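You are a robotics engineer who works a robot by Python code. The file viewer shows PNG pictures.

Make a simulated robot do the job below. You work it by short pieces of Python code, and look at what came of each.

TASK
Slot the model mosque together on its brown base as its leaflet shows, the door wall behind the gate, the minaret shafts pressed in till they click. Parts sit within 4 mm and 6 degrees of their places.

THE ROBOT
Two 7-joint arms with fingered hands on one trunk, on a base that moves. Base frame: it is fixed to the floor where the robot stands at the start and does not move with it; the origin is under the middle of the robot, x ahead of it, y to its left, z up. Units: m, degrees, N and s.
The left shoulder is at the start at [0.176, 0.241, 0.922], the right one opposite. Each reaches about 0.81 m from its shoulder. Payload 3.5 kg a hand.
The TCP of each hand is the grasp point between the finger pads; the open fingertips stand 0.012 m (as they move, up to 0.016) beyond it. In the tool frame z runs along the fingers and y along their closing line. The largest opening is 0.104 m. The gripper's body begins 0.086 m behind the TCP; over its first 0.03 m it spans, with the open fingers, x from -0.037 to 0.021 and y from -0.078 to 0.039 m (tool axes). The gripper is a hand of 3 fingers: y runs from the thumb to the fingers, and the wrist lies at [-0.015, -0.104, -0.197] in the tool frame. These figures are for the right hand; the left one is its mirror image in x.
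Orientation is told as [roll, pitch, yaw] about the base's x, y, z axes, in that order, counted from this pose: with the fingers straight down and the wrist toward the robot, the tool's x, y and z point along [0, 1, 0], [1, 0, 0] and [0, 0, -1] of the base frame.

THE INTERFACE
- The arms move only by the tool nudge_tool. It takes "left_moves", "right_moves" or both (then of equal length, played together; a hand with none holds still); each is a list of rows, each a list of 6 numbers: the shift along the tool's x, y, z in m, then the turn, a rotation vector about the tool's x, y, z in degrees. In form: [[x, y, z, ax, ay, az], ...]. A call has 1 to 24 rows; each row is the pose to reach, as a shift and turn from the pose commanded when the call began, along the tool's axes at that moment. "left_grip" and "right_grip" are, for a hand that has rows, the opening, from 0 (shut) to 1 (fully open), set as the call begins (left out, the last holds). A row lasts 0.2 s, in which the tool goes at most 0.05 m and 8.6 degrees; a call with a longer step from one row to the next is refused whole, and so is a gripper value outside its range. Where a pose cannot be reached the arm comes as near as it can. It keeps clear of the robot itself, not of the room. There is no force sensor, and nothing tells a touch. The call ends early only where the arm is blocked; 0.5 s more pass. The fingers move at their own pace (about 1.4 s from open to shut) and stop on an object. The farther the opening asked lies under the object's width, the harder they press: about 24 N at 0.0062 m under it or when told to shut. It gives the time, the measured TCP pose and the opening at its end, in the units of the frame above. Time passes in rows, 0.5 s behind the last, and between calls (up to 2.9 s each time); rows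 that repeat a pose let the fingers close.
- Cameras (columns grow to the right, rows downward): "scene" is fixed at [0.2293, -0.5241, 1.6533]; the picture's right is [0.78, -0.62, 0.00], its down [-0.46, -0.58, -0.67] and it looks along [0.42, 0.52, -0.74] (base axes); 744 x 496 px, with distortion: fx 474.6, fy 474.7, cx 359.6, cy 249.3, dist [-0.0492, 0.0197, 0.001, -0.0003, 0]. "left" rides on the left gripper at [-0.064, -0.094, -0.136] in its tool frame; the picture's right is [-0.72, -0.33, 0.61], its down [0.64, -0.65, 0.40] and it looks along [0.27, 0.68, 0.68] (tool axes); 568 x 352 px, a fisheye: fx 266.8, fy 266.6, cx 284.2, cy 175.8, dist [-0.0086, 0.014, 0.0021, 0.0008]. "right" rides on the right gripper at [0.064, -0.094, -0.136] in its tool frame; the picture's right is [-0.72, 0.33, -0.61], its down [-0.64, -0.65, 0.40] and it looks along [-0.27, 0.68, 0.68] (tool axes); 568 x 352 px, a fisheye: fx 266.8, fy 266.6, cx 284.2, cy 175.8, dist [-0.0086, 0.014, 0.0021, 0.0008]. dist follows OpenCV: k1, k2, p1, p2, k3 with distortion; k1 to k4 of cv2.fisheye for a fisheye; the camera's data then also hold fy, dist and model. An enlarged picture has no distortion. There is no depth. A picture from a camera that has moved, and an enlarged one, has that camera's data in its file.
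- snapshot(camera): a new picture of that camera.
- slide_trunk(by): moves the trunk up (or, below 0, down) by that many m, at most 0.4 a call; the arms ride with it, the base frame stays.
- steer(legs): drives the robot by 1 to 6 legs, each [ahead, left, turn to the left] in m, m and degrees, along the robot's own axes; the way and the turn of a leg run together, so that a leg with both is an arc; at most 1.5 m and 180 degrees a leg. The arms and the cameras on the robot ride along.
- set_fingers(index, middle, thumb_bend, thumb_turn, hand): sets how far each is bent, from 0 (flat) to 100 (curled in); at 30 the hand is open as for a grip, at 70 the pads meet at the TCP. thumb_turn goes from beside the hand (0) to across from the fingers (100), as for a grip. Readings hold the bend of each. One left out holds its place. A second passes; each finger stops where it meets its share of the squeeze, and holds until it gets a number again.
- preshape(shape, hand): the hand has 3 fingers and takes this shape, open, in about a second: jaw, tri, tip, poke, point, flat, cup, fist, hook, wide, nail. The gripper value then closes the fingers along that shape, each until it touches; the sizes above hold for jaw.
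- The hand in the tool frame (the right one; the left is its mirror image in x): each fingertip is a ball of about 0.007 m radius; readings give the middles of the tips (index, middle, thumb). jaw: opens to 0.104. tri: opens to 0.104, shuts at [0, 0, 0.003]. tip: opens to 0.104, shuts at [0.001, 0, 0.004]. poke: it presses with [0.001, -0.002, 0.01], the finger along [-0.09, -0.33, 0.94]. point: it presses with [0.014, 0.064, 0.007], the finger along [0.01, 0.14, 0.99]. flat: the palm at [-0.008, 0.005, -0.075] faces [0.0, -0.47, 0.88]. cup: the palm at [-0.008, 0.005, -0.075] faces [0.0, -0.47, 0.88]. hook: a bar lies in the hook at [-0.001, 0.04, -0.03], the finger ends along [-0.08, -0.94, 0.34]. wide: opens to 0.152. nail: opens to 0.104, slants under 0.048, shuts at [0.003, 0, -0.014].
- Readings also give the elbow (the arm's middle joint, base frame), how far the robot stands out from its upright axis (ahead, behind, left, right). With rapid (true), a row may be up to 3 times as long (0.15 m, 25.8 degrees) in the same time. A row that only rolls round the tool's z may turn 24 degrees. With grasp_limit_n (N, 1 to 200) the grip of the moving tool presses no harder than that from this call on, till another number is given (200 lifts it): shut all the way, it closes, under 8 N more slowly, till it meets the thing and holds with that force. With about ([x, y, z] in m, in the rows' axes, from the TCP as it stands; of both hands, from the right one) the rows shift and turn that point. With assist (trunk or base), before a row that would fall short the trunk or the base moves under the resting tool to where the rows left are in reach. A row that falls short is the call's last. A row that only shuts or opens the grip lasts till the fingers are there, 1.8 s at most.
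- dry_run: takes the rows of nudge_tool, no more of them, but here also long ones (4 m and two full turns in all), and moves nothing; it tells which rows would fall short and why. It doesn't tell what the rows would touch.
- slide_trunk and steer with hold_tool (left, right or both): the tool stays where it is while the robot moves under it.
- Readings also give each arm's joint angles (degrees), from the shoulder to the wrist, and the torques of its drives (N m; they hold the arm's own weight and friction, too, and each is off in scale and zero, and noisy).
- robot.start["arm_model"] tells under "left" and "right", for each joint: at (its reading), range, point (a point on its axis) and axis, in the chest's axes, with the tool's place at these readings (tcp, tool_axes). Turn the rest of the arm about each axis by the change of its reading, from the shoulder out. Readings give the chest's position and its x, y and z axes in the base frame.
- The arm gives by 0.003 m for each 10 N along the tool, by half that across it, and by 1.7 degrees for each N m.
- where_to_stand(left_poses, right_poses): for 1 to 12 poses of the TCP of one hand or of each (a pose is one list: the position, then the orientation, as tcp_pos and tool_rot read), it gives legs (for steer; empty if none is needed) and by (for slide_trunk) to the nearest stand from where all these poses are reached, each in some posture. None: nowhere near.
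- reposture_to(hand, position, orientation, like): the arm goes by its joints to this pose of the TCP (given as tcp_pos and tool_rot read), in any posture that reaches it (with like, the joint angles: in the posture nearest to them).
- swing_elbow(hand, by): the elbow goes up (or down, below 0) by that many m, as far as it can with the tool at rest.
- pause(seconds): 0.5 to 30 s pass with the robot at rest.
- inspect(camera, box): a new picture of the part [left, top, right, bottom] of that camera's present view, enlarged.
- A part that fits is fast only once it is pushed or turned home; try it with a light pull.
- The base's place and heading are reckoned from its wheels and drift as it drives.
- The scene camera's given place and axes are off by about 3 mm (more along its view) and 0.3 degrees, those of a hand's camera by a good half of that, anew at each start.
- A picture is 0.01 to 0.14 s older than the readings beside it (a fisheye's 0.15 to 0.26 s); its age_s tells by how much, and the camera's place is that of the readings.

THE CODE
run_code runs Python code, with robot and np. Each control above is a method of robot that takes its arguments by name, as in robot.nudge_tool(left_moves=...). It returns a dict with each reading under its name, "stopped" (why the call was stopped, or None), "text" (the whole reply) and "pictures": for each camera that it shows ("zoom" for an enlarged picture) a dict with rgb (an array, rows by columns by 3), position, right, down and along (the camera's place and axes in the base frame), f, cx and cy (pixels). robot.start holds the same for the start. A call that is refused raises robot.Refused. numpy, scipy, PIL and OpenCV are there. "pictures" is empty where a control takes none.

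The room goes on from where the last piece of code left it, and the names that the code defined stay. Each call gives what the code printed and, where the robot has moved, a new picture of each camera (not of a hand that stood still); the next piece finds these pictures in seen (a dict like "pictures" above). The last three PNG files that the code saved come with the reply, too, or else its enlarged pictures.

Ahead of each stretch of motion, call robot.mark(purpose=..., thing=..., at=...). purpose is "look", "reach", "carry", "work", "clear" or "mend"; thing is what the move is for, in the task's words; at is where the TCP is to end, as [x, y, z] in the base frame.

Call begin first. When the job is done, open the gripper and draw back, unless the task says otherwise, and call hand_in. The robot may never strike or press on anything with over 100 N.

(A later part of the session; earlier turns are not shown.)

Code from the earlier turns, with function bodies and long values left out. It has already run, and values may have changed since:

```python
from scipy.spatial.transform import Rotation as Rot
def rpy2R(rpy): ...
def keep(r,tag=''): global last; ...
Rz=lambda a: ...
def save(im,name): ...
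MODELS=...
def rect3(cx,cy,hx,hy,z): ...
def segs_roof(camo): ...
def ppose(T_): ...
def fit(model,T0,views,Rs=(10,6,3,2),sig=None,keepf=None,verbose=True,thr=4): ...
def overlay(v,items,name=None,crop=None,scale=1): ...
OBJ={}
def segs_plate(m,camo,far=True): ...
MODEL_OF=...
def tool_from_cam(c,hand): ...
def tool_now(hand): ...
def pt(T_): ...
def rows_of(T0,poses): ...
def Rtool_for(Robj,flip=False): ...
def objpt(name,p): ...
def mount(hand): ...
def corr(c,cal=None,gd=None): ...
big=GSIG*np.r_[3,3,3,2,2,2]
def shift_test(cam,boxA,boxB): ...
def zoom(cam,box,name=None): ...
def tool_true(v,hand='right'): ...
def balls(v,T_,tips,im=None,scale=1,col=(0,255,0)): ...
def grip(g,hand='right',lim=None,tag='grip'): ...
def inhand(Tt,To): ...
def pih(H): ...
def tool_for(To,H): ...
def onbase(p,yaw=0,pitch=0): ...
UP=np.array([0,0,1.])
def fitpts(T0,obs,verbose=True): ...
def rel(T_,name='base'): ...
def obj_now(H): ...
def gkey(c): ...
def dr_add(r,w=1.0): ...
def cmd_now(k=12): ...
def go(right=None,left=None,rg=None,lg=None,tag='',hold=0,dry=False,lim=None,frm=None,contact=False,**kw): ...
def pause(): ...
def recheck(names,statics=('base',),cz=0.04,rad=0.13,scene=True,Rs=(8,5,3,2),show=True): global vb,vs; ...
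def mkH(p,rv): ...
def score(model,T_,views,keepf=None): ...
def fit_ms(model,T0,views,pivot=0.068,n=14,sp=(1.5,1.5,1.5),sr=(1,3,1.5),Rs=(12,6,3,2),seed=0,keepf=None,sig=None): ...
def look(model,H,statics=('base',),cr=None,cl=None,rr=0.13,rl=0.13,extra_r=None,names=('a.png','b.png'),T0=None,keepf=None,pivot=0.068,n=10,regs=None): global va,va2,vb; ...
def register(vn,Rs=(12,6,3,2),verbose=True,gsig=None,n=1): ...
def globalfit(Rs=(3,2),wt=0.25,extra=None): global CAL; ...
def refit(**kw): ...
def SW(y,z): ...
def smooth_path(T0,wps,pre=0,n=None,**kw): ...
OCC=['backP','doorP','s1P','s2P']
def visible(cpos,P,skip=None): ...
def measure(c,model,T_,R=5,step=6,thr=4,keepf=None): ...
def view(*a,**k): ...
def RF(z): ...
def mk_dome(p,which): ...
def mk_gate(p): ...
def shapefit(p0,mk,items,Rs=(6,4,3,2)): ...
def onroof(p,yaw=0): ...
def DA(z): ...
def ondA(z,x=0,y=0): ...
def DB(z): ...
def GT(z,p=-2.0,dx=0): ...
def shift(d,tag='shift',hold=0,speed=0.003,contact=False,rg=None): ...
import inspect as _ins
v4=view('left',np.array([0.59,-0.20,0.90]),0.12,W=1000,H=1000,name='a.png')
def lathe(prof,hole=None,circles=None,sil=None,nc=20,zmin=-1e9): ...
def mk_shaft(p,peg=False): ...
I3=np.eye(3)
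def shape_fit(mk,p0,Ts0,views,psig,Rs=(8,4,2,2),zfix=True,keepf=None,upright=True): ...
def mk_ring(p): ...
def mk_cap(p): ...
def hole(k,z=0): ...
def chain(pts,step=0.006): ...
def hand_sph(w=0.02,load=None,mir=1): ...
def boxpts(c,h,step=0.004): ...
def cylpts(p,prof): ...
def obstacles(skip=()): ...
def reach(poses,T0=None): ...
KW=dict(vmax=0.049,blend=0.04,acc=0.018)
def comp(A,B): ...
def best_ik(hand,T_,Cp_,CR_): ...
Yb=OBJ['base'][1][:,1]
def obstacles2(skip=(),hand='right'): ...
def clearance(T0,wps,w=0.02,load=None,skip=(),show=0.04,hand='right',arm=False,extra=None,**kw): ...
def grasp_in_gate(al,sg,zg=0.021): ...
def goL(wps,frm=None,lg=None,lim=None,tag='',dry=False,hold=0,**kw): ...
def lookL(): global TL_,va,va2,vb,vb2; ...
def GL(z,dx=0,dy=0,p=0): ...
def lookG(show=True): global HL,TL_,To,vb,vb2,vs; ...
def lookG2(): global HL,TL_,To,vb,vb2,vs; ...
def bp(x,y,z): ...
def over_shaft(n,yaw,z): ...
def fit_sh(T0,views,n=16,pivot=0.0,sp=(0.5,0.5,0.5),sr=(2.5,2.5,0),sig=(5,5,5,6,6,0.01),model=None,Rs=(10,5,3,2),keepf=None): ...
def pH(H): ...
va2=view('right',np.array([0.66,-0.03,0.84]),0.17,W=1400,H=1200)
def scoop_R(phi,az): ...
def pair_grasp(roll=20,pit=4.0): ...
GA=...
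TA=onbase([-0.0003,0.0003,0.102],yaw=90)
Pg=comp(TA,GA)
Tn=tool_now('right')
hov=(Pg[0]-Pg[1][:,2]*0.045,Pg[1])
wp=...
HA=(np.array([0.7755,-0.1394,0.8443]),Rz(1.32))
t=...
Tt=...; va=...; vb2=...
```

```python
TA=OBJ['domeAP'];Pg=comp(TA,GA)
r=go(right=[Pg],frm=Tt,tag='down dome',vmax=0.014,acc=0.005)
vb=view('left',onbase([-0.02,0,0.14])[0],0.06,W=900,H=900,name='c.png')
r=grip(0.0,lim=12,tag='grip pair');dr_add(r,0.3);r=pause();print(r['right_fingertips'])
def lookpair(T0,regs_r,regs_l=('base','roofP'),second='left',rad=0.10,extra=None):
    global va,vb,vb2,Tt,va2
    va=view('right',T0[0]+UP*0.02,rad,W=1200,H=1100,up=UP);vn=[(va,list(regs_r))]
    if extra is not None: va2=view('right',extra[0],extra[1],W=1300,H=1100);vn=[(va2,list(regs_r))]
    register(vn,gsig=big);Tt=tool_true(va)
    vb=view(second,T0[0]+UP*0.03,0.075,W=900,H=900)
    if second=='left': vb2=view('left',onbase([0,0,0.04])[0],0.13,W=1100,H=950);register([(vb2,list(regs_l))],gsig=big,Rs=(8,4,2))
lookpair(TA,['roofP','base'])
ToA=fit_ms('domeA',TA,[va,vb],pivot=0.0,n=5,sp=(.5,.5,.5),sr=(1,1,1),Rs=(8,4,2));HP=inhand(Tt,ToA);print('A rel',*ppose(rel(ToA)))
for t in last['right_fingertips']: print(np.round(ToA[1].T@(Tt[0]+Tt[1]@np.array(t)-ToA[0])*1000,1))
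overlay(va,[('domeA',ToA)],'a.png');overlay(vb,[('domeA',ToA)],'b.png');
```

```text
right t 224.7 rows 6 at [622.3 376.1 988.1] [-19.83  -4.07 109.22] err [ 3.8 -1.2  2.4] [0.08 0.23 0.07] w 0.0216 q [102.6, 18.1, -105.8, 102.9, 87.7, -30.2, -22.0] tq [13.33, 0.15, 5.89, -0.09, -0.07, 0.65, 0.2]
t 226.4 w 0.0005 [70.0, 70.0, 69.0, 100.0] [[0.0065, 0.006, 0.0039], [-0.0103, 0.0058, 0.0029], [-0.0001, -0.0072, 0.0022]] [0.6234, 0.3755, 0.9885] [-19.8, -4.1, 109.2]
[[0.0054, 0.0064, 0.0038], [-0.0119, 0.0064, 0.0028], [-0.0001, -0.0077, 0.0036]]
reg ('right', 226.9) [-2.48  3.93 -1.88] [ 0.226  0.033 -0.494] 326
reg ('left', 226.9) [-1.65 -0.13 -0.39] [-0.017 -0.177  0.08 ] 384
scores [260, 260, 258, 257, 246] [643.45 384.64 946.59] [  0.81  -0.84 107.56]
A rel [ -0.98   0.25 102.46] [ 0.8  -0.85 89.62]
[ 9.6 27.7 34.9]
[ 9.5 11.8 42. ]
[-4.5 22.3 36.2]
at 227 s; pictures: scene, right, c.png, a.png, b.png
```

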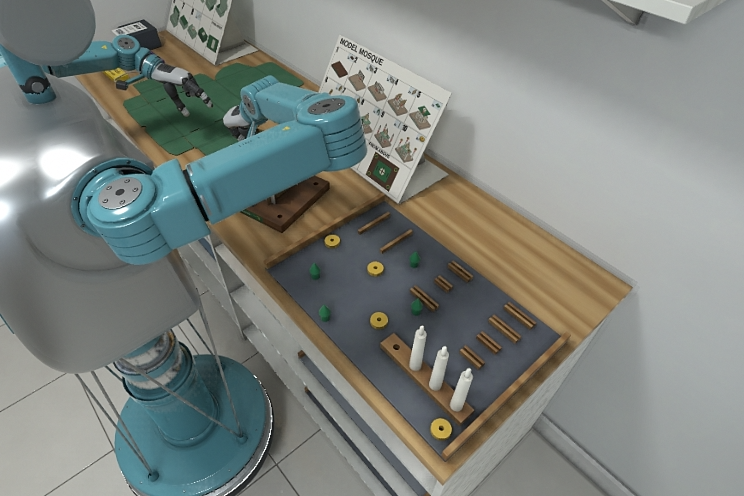

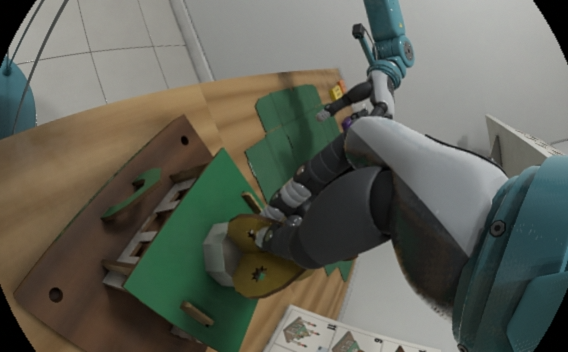

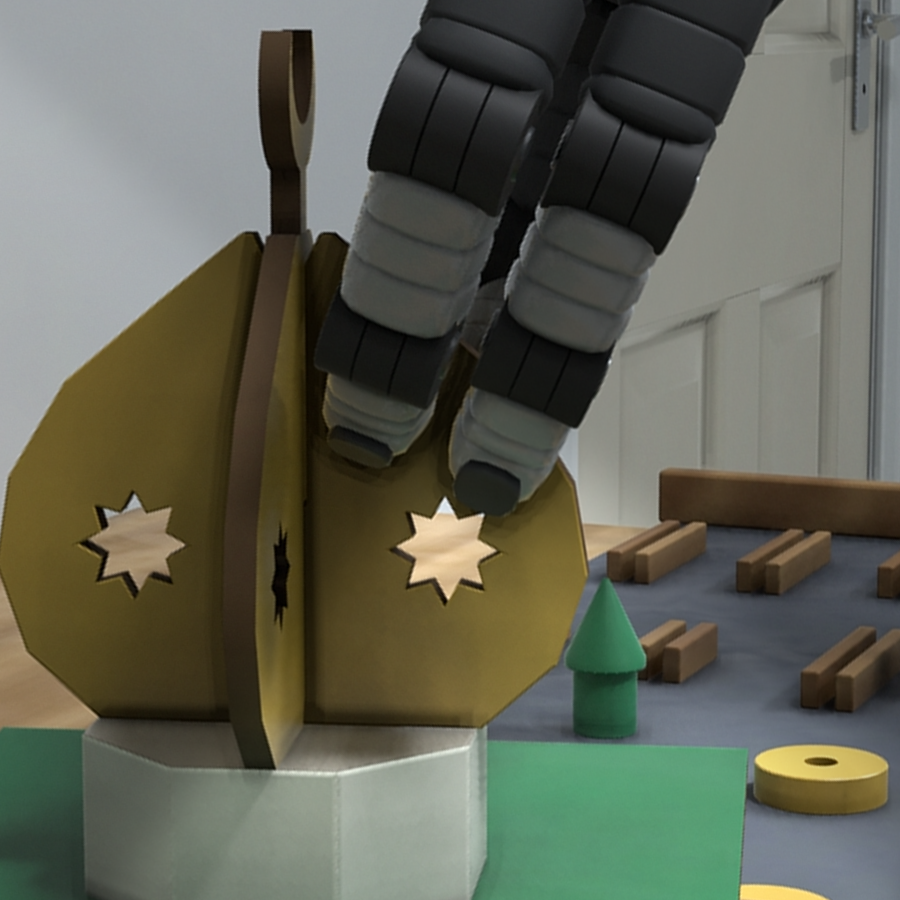

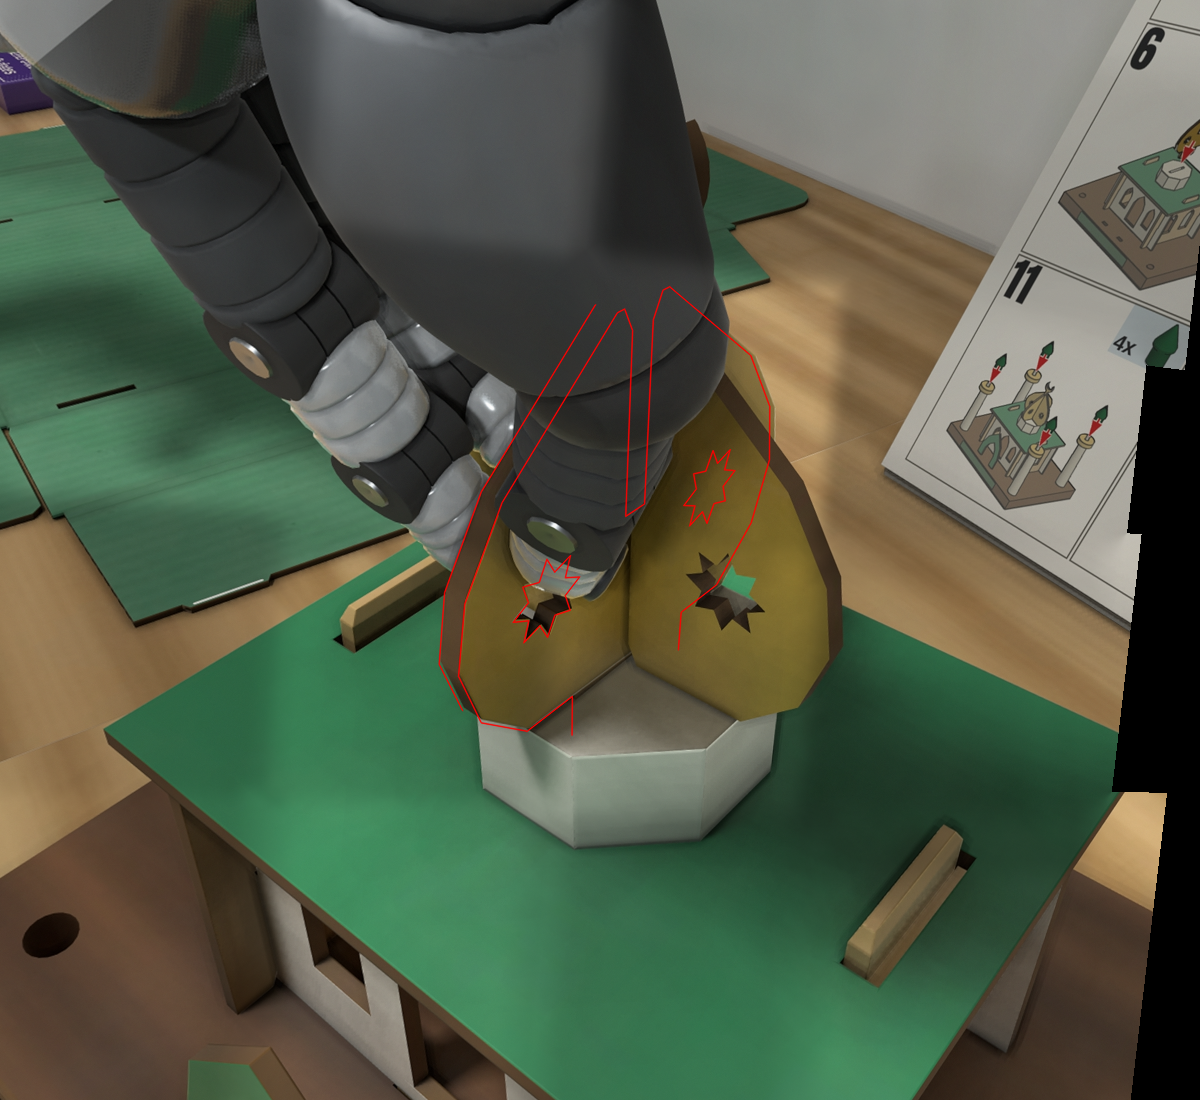

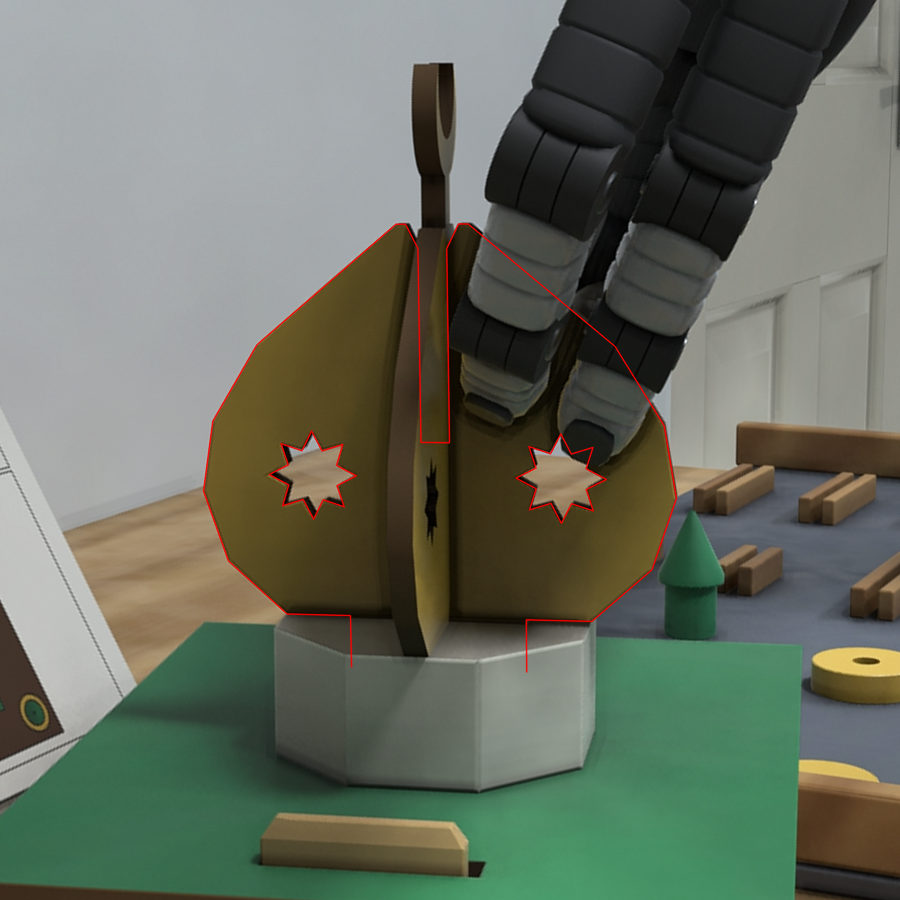

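```python
Tn=tool_now('right');HP=inhand(Tn,ToA)
r=go(right=[(Tn[0]+UP*0.010,Tn[1],0.004),(Tn[0]+UP*0.028,Tn[1],0.008)],frm=Tn,tag='lift pair',acc=0.003,blend=0.003);r=pause();print(r['right_fingertips'])
for n in('domeAP','domeBP'):
    OCC.remove(n)
Te=comp(tool_now('right'),HP)
va=view('right',Te[0],0.12,W=1300,H=1200,up=UP);register([(va,['base','doorP','gateP'])],gsig=big);Tt=tool_true(va)
vb=view('left',Te[0]+UP*0.01,0.085,W=1000,H=1000);vb2=view('left',onbase([0,0,0.04])[0],0.13,W=1100,H=950);register([(vb2,['base','gateP'])],gsig=big,Rs=(8,4,2))
ToA=fit_ms('domeA',Te,[va,vb],pivot=0.037,n=10,sp=(1,1,1),sr=(2,3,2),Rs=(10,5,3,2));HP=inhand(Tt,ToA);print('A rel',*ppose(rel(ToA)))
OBJ['roofP']=fit('roof',OBJ['roofP'],[va,vb2],Rs=(8,4,2));print('roof',*ppose(rel(OBJ['roofP'])))
for t in last['right_fingertips']: print(np.round(ToA[1].T@(Tt[0]+Tt[1]@np.array(t)-ToA[0])*1000,1))
overlay(va,[('domeA',ToA),('roof',OBJ['roofP'])],'a.png');overlay(vb,[('domeA',ToA),('roof',OBJ['roofP'])],'b.png');
```

```text
right t 228.4 rows 6 at [ 620.5  377.2 1015.1] [-19.75  -4.24 109.2 ] err [-1.5  1.1 -1.3] [ 0.13  0.16 -0.02] w 0.0003 q [105.2, 18.5, -104.1, 103.5, 91.5, -32.2, -23.1] tq [13.62, 0.93, 6.19, -0.16, 0.11, 0.55, 0.12]
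[[0.0054, 0.0064, 0.0038], [-0.0119, 0.0063, 0.0045], [-0.0001, -0.0077, 0.0036]]
reg ('right', 228.9) [ 0.56  0.18 -0.81] [-0.051 -0.097  0.076] 280
reg ('left', 228.9) [-0.33 -1.84  0.03] [-0.079  0.013  0.093] 362
scores [255, 254, 254, 252, 252, 252] [642.09 384.28 973.36] [  2.98  -0.08 106.12]
A rel [ -2.39   0.33 129.23] [ 2.97 -0.09 88.18]
roof [644.33 382.51 924.16] [ 0.   -0.01 17.93] [(477, 454, 0.13), (327, 305, 0.17)]
roof [-0.8  -2.04 80.03] [ 0.01 -0.02 -0.  ]
[ 5.8 28.  34.5]
[ 6.3 11.8 40.5]
[-8.1 22.2 35.8]
at 229 s; pictures: scene, right, a.png, b.png
```

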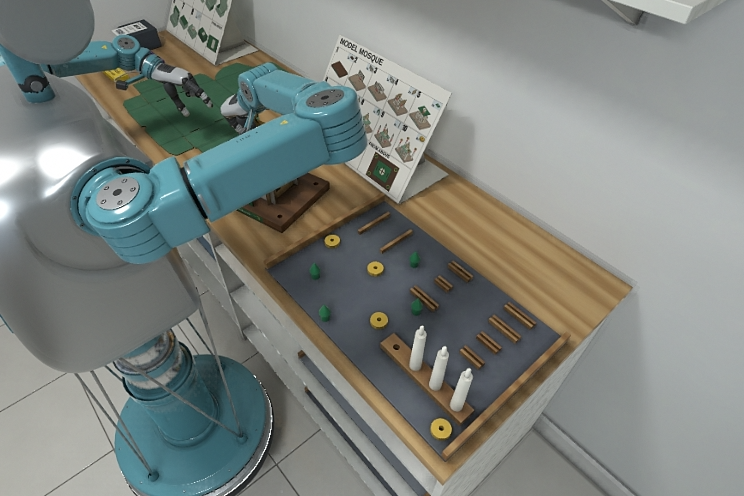

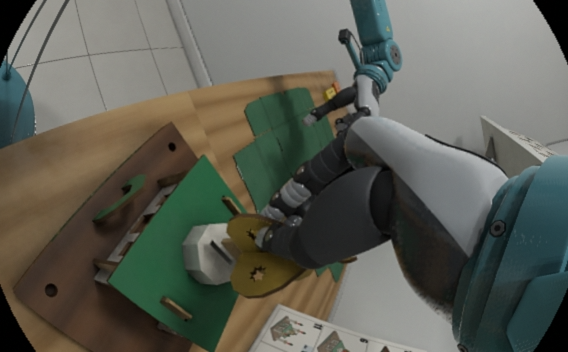

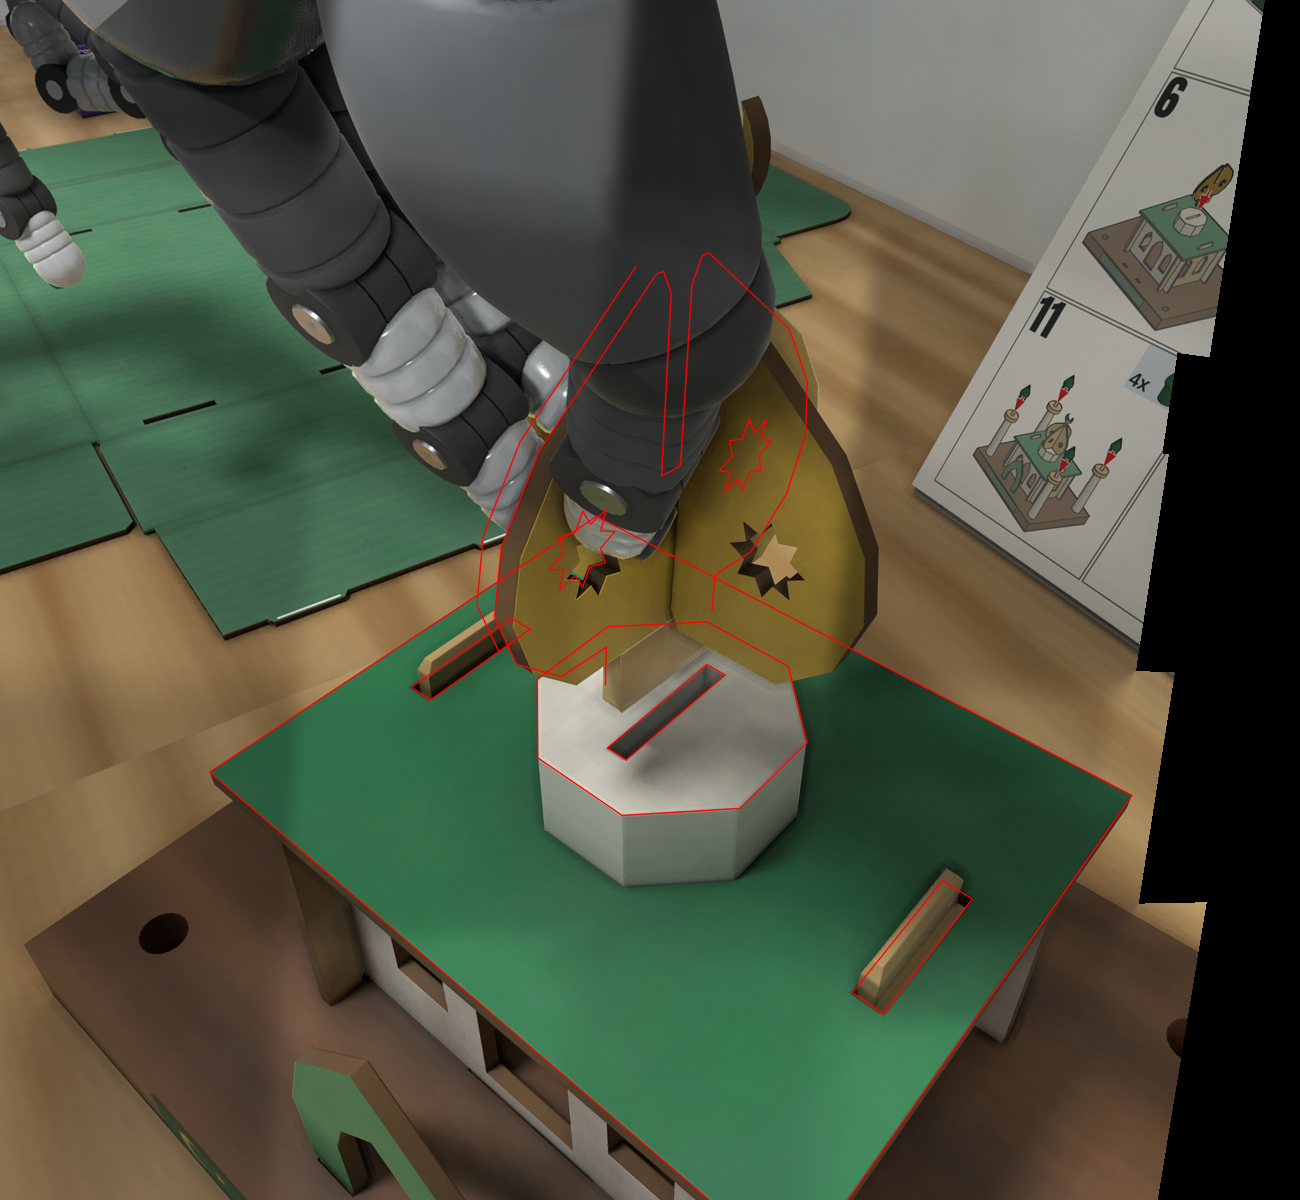

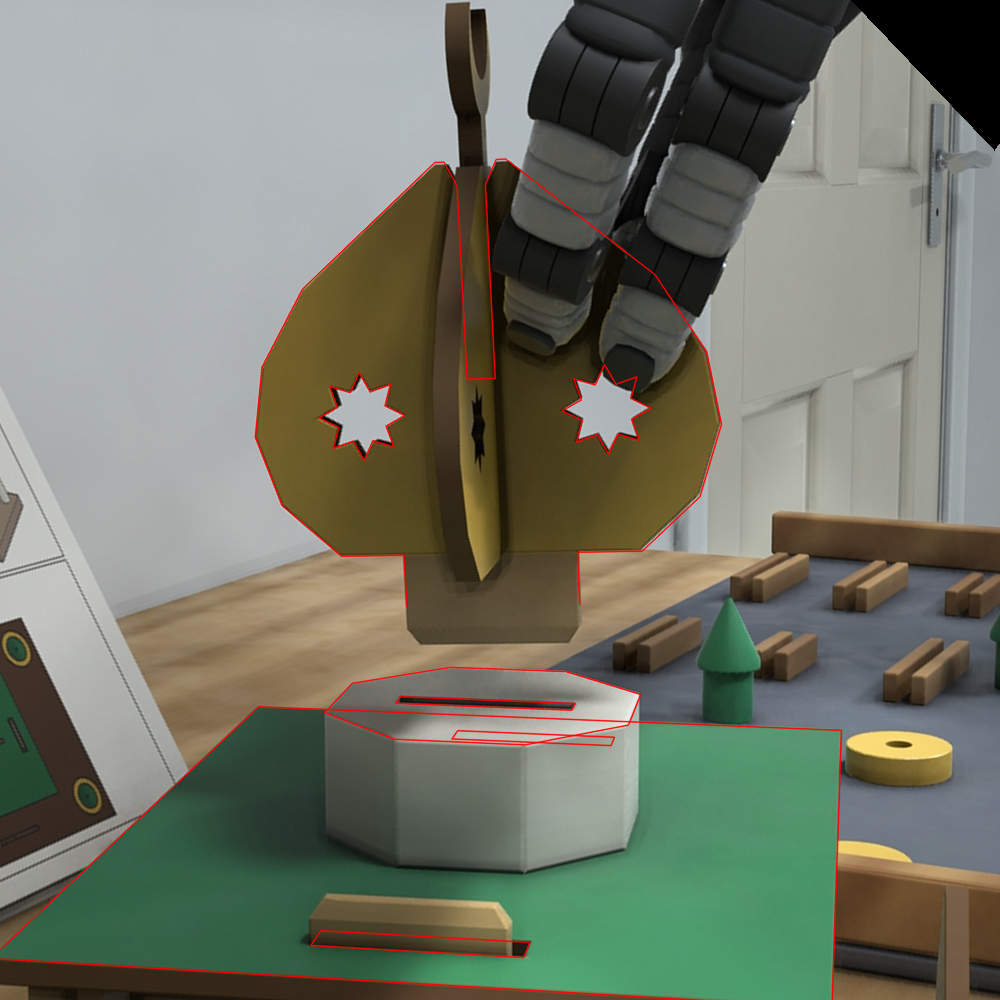

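```python
RB=Rz(-90)
def PAIR(camo):
    A=segs_plate(MODELS['domeA'],camo);B=segs_plate(MODELS['domeB'],RB.T@camo)@RB.T;out=[]
    for S,ax in((A,1),(B,0)):
        M=S.mean(1);t=(0-M[:,ax])/(camo[ax]-M[:,ax]+1e-12);X=M+(camo-M)*t[:,None];o=1-ax
        hw=np.interp(X[:,2],np.array([0,9,21,33,46,66,67])/1000,np.array([26,36,40,38,30,6,0])/1000,left=0,right=0)
        hid=(t>0)&(t<1)&(abs(X[:,o])<hw+0.002)|(abs(M[:,ax])<0.005)&(M[:,2]>0);out.append(S[~hid])
    return np.concatenate(out)
ToA=fit_ms(PAIR,(ToA[0]-Yb*0.003,ToA[1]),[va,vb],pivot=0.037,n=10,sp=(1,1,1),sr=(1,2,2),Rs=(10,5,3,2));HP=inhand(Tt,ToA);print('A rel',*ppose(rel(ToA)))
def mk_holder(p):
    Ln,wd,gap,h=p
    def f(camo):
        S=[]
        for s in(-1,1):
            S+=rect3(s*(gap+wd)/2,0,wd/2,Ln/2,h)
        sx=-1 if camo[0]<0 else 1;x=sx*(gap/2+wd)/1000;S.append(([x,-Ln/2000,0],[x,Ln/2000,0]))
        return np.array(S)
    return f
vs=view('scene',np.array([0.775,-0.14,0.835]),0.085,W=1100,H=900)
HOLD={}
for nm,key,Ln in(('hA','domeA',40),('hB','domeB',62),('hG','gate',70)):
    T0=(np.r_[OBJ[key][0][:2],0.8283],Rz(1.32));best_=None
    for L_ in (Ln-4,Ln-2,Ln,Ln+2):
        for gap in(4.6,5.2,6.0):
            m=mk_holder([L_,6,gap,12]);Tq=fit(m,T0,[vs],Rs=(8,4,2),sig=(3,3,0.05,.01,.01,.3),verbose=False);s=score(m,Tq,[vs])
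            if best_ is None or s>best_[0]: best_=(s,L_,gap,Tq)
    print(nm,round(best_[0]),best_[1:3],*ppose(best_[3]));OBJ['hold'+nm]=best_[3];MODEL_OF['hold'+nm]=mk_holder([best_[1],6,best_[2],12])
overlay(vs,[(MODEL_OF['hold'+n],OBJ['hold'+n]) for n in('hA','hB','hG')],'a.png');overlay(va,[(PAIR,ToA)],'b.png');
```

```text
scores [453, 453, 453, 405, 404, 403] [643.13 382.38 973.09] [  2.65  -0.2  108.55]
A rel [ -1.99  -1.8  128.96] [ 2.64 -0.21 90.61]
hA 120 (40, 4.6) [ 775.21 -139.76  828.3 ] [-0.    0.    1.17]
hB 185 (60, 4.6) [ 830.05 -138.45  828.3 ] [-0.   -0.    1.37]
hG 208 (70, 5.2) [ 715.32 -141.3   828.3 ] [-0.  -0.   1.5]
at 229 s; pictures: a.png, b.png
```

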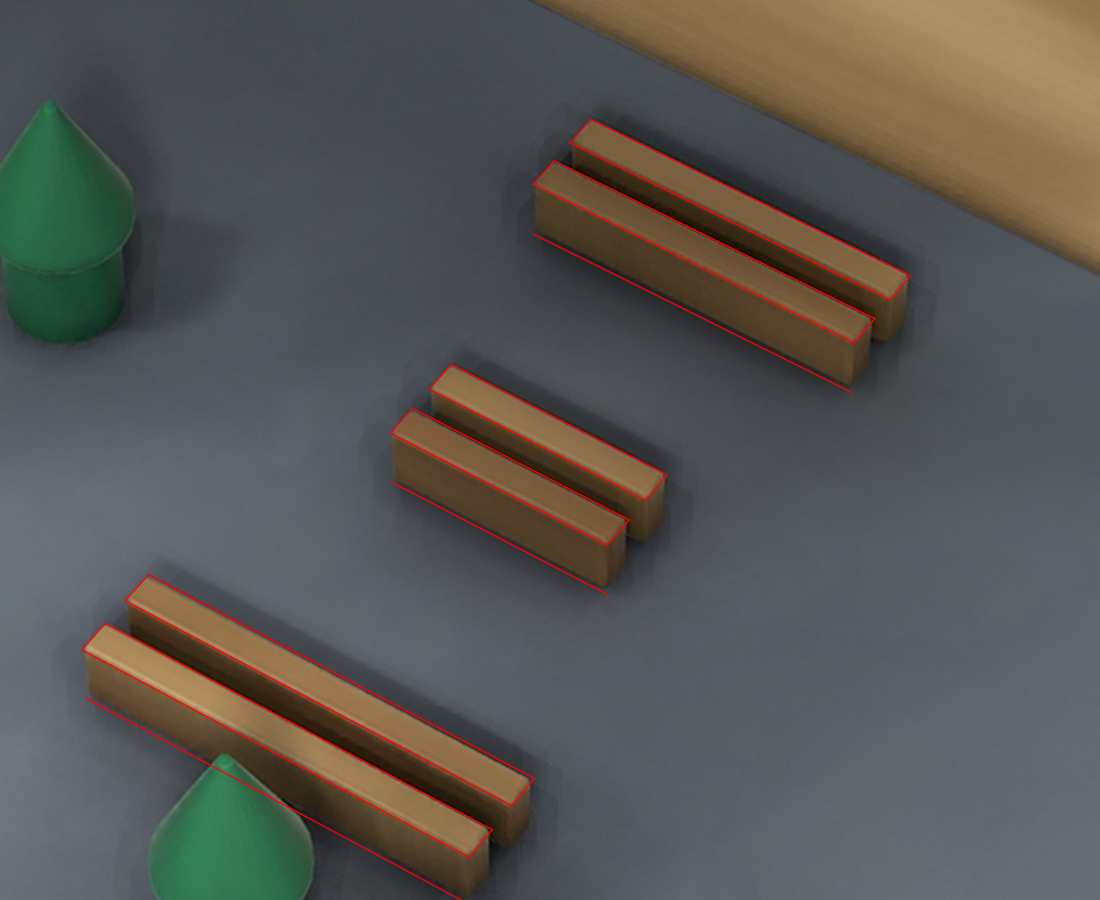

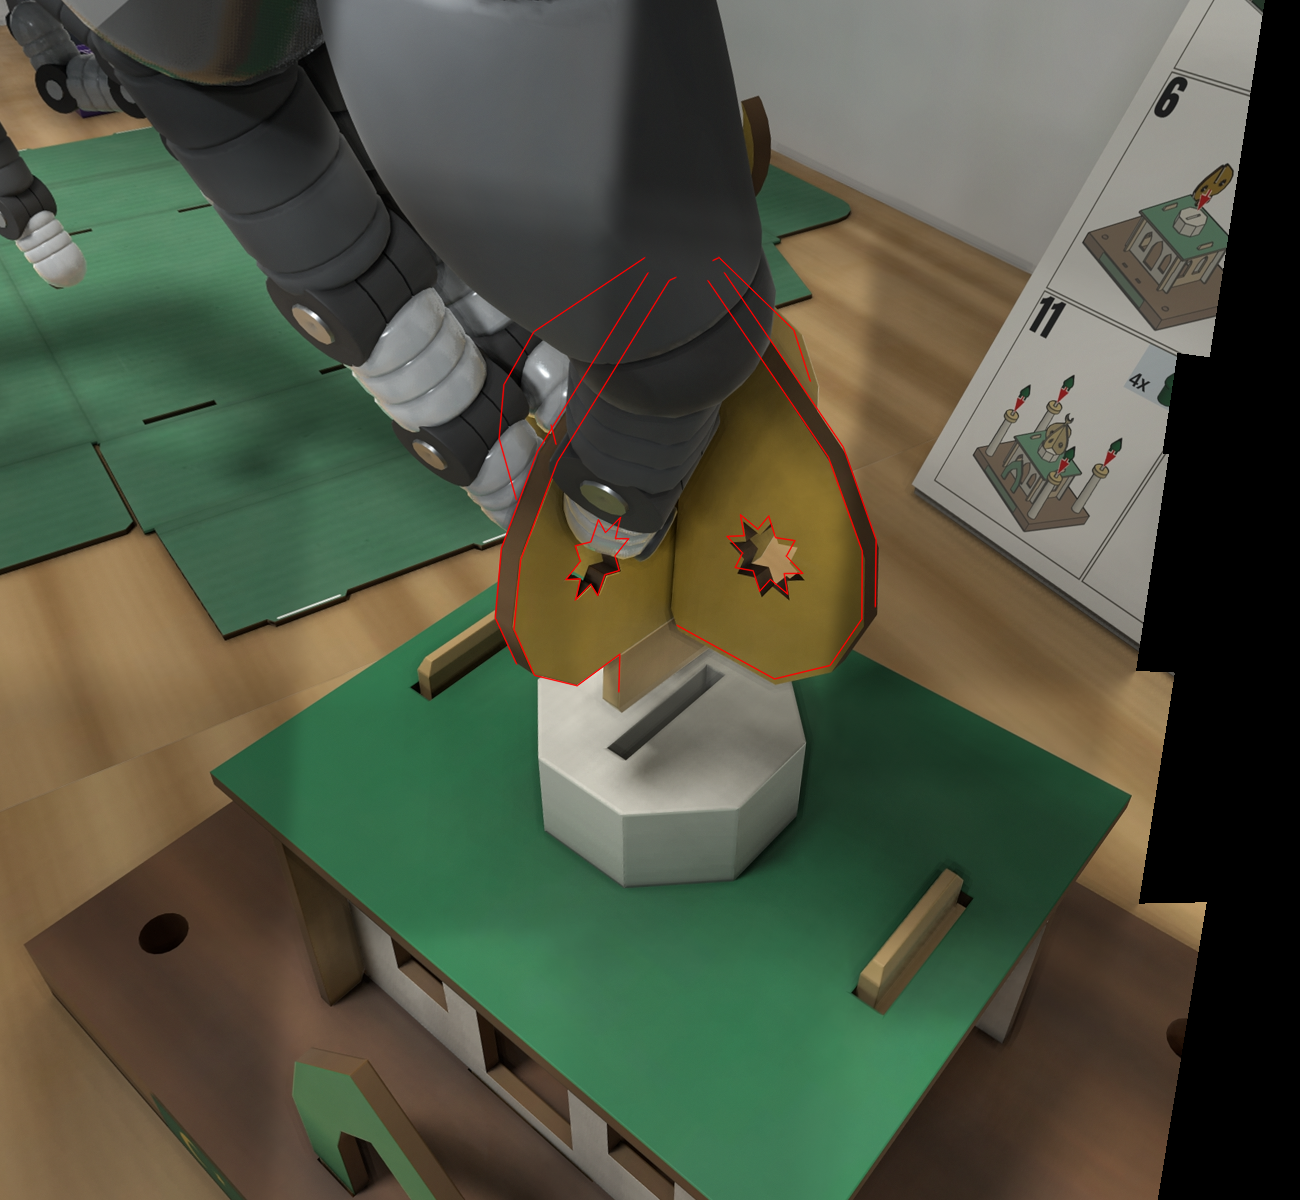

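```python
for n in('domeAP','domeBP'): del OBJ[n]
exec(_ins.getsource(obstacles).replace("    for n in OBJ:","    if 'domeAP' not in OBJ: O['dome']=Bc+boxpts(np.array([0,0,.09]),np.array([.027,.027,.012]))@BR.T\n    for n in OBJ:")) if False else None
def HPair(z,dx=0): return tool_for((OBJ['holdhA'][0]+UP*(0.016+z)+[dx,0,0],OBJ['holdhA'][1]),HP)
hv=HPair(0.020)
wp=[(Tt[0]+UP*0.012-Yb*0.06,Tt[1]),(np.array([0.70,0.12,1.01]),rpy2R([-20,-4,58])),(hv[0]+UP*0.06+[-0.005,0.02,0],hv[1]),(hv[0],hv[1],0.02)]
robot.mark(purpose='mend',thing='dome plates (into their holder)',at=[float(x) for x in HPair(0)[0]])
r=go(right=wp,frm=Tt,tag='carry pair',vmax=0.045,blend=0.04,acc=0.015);r=pause()
def lookP(regs,T0=None,n=8):
    global va,vs,va2,Tt,HP,ToA
    Te=T0 or comp(tool_now('right'),HP)
    va=view('right',Te[0]+UP*0.005,0.11,W=1300,H=1200,up=UP);va2=view('right',np.array([0.72,-0.13,0.84]),0.10,W=1100,H=1000);register([(va,regs),(va2,['holdhG','cp1'])],gsig=big);Tt=tool_true(va)
    vs=view('scene',Te[0]+UP*0.015,0.075,W=1000,H=1000)
    ToA=fit_ms(PAIR,T0 or comp(Tt,HP),[va,vs],pivot=0.037,n=n,sp=(1,1,1),sr=(3,2,2),Rs=(10,5,3,2));ToA=fit('domeA',ToA,[va,vs],Rs=(3,2),sig=(1,1,1,.5,.5,.5));HP=inhand(Tt,ToA);print('A rel holder',*ppose(rel(ToA,'holdhA')))
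    print('tab ends',[np.round(rel((ToA[0]+ToA[1]@np.array([0,y,-0.016]),I3),'holdhA')[0]*1000,2) for y in(-.013,.013)])
    it=[(PAIR,ToA)]+[(MODEL_OF[n_],OBJ[n_],(0,255,0)) for n_ in('holdhA','holdhB','holdhG')];overlay(va,it,'a.png');overlay(vs,it,'b.png')
lookP(['holdhA','holdhB'])
```

```text
right t 233.8 rows 22 at [ 781.4 -117.6  906.6] [-22.32  -4.27   2.33] err [ 4.9 -2.   1.4] [ 0.1  -0.26  0.34] w 0.0003 q [94.2, 64.1, -111.8, 103.7, 31.4, -60.3, 62.7] tq [10.72, 1.05, 5.62, 0.3, -0.57, 0.09, 0.11]
reg ('right', 234.3) [ 0.34  1.49 -0.13] [-0.027  0.197  0.023] 381
scores [466, 465, 463, 277, 266, 265] [ 779.5  -140.81  865.15] [ 1.11 -0.85 -0.06]
domeA [ 779.48 -140.84  865.24] [ 1.   -0.81 -0.24] [(152, 119, 0.44), (270, 230, 0.36)]
A rel holder [ 4.25 -1.17 36.94] [ 1.   -0.81 -1.4 ]
tab ends [array([  4.16, -13.89,  20.72]), array([ 4.79, 12.1 , 21.18])]
at 234 s; pictures: scene, right, a.png, b.png
```

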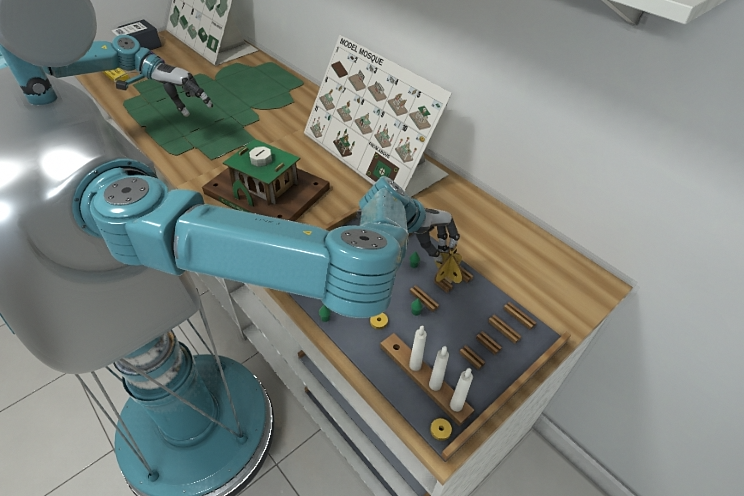

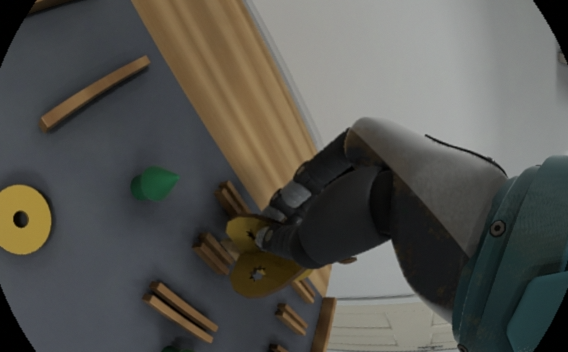

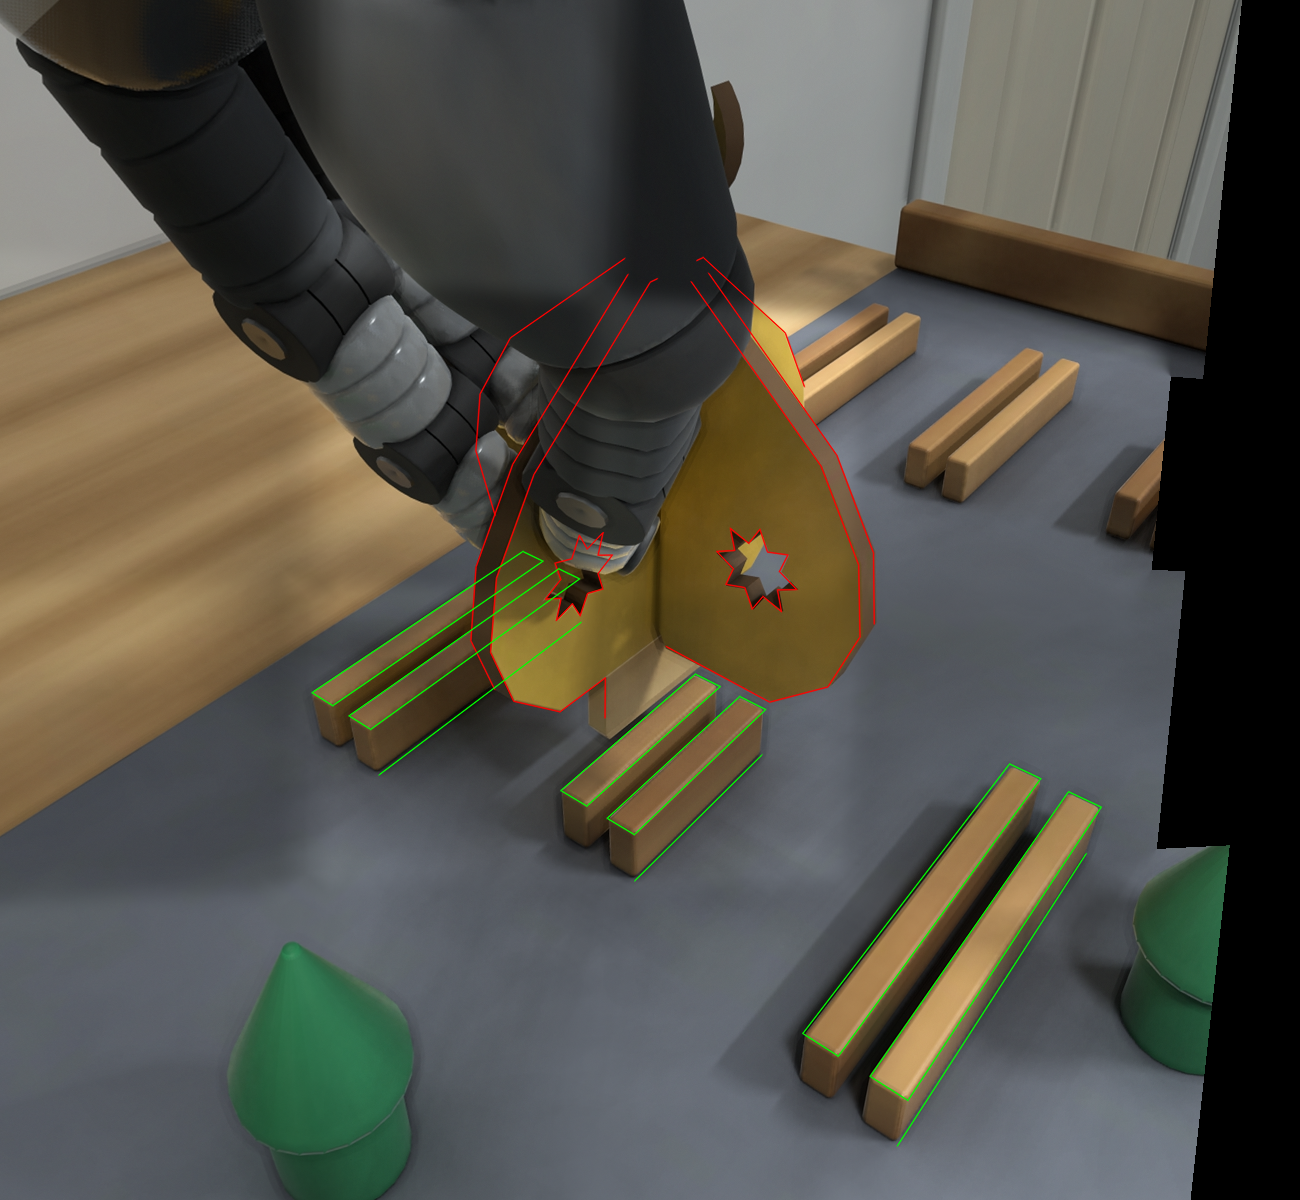

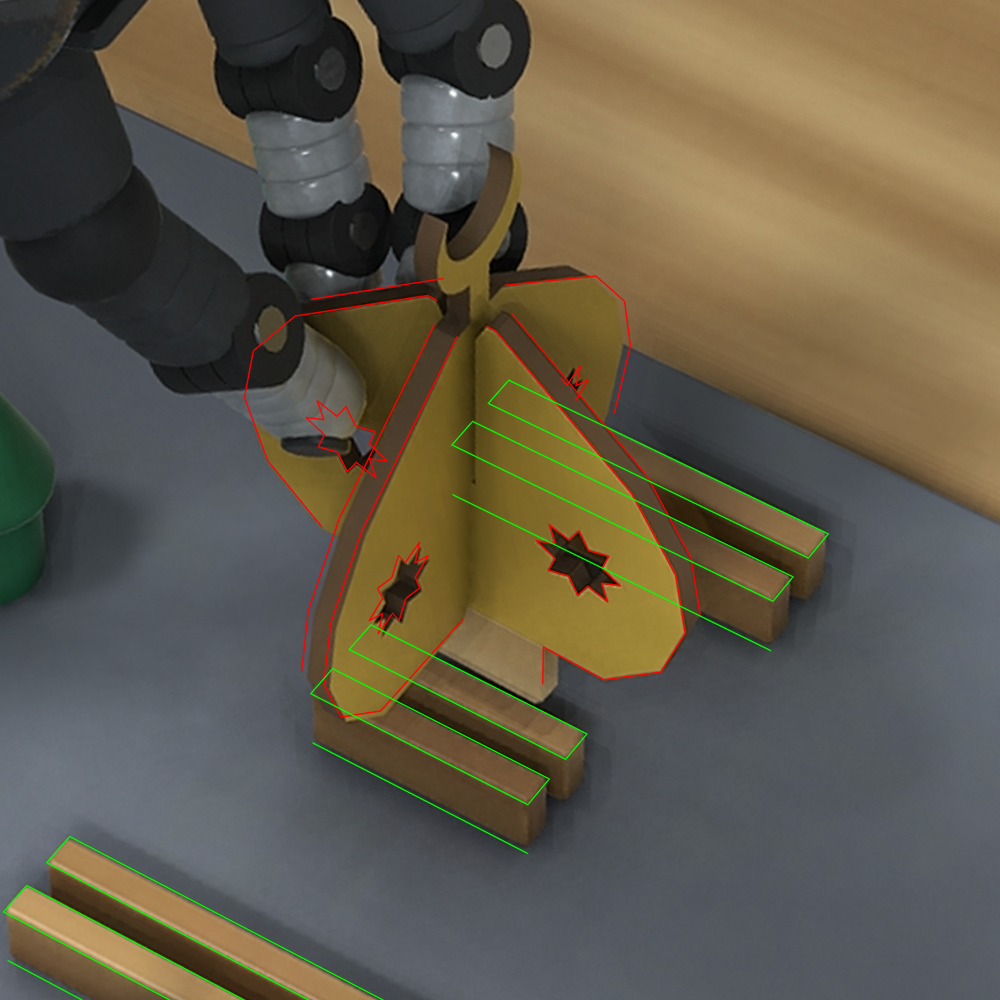

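```python
r=go(right=[HPair(0.0138)],frm=Tt,tag='align pair',vmax=0.004,acc=0.003,wmax=2);r=pause();lookP(['holdhA','holdhB'],n=5)
```

```text
right t 235.3 rows 3 at [ 777.2 -114.7  897.9] [-23.56  -3.26   3.7 ] err [ 0.1  1.5 -1. ] [-0.27  0.15 -0.09] w 0.0003 q [93.4, 63.8, -112.3, 104.0, 30.5, -60.4, 62.1] tq [11.21, 0.45, 5.67, 0.37, -0.51, 0.0, 0.13]
reg ('right', 235.8) [-0.05  0.27  0.34] [-0.028  0.154  0.015] 341
scores [472, 472, 450, 423, 259] [ 774.8  -139.47  857.78] [-0.38  0.96  2.43]
domeA [ 774.8  -139.55  857.77] [-0.57  1.03  2.28] [(145, 103, 0.64), (287, 241, 0.36)]
A rel holder [-0.4   0.23 29.47] [-0.57  1.03  1.12]
tab ends [array([ -0.42, -12.94,  13.61]), array([-0.94, 13.06, 13.35])]
at 236 s; pictures: scene, right, a.png, b.png
```

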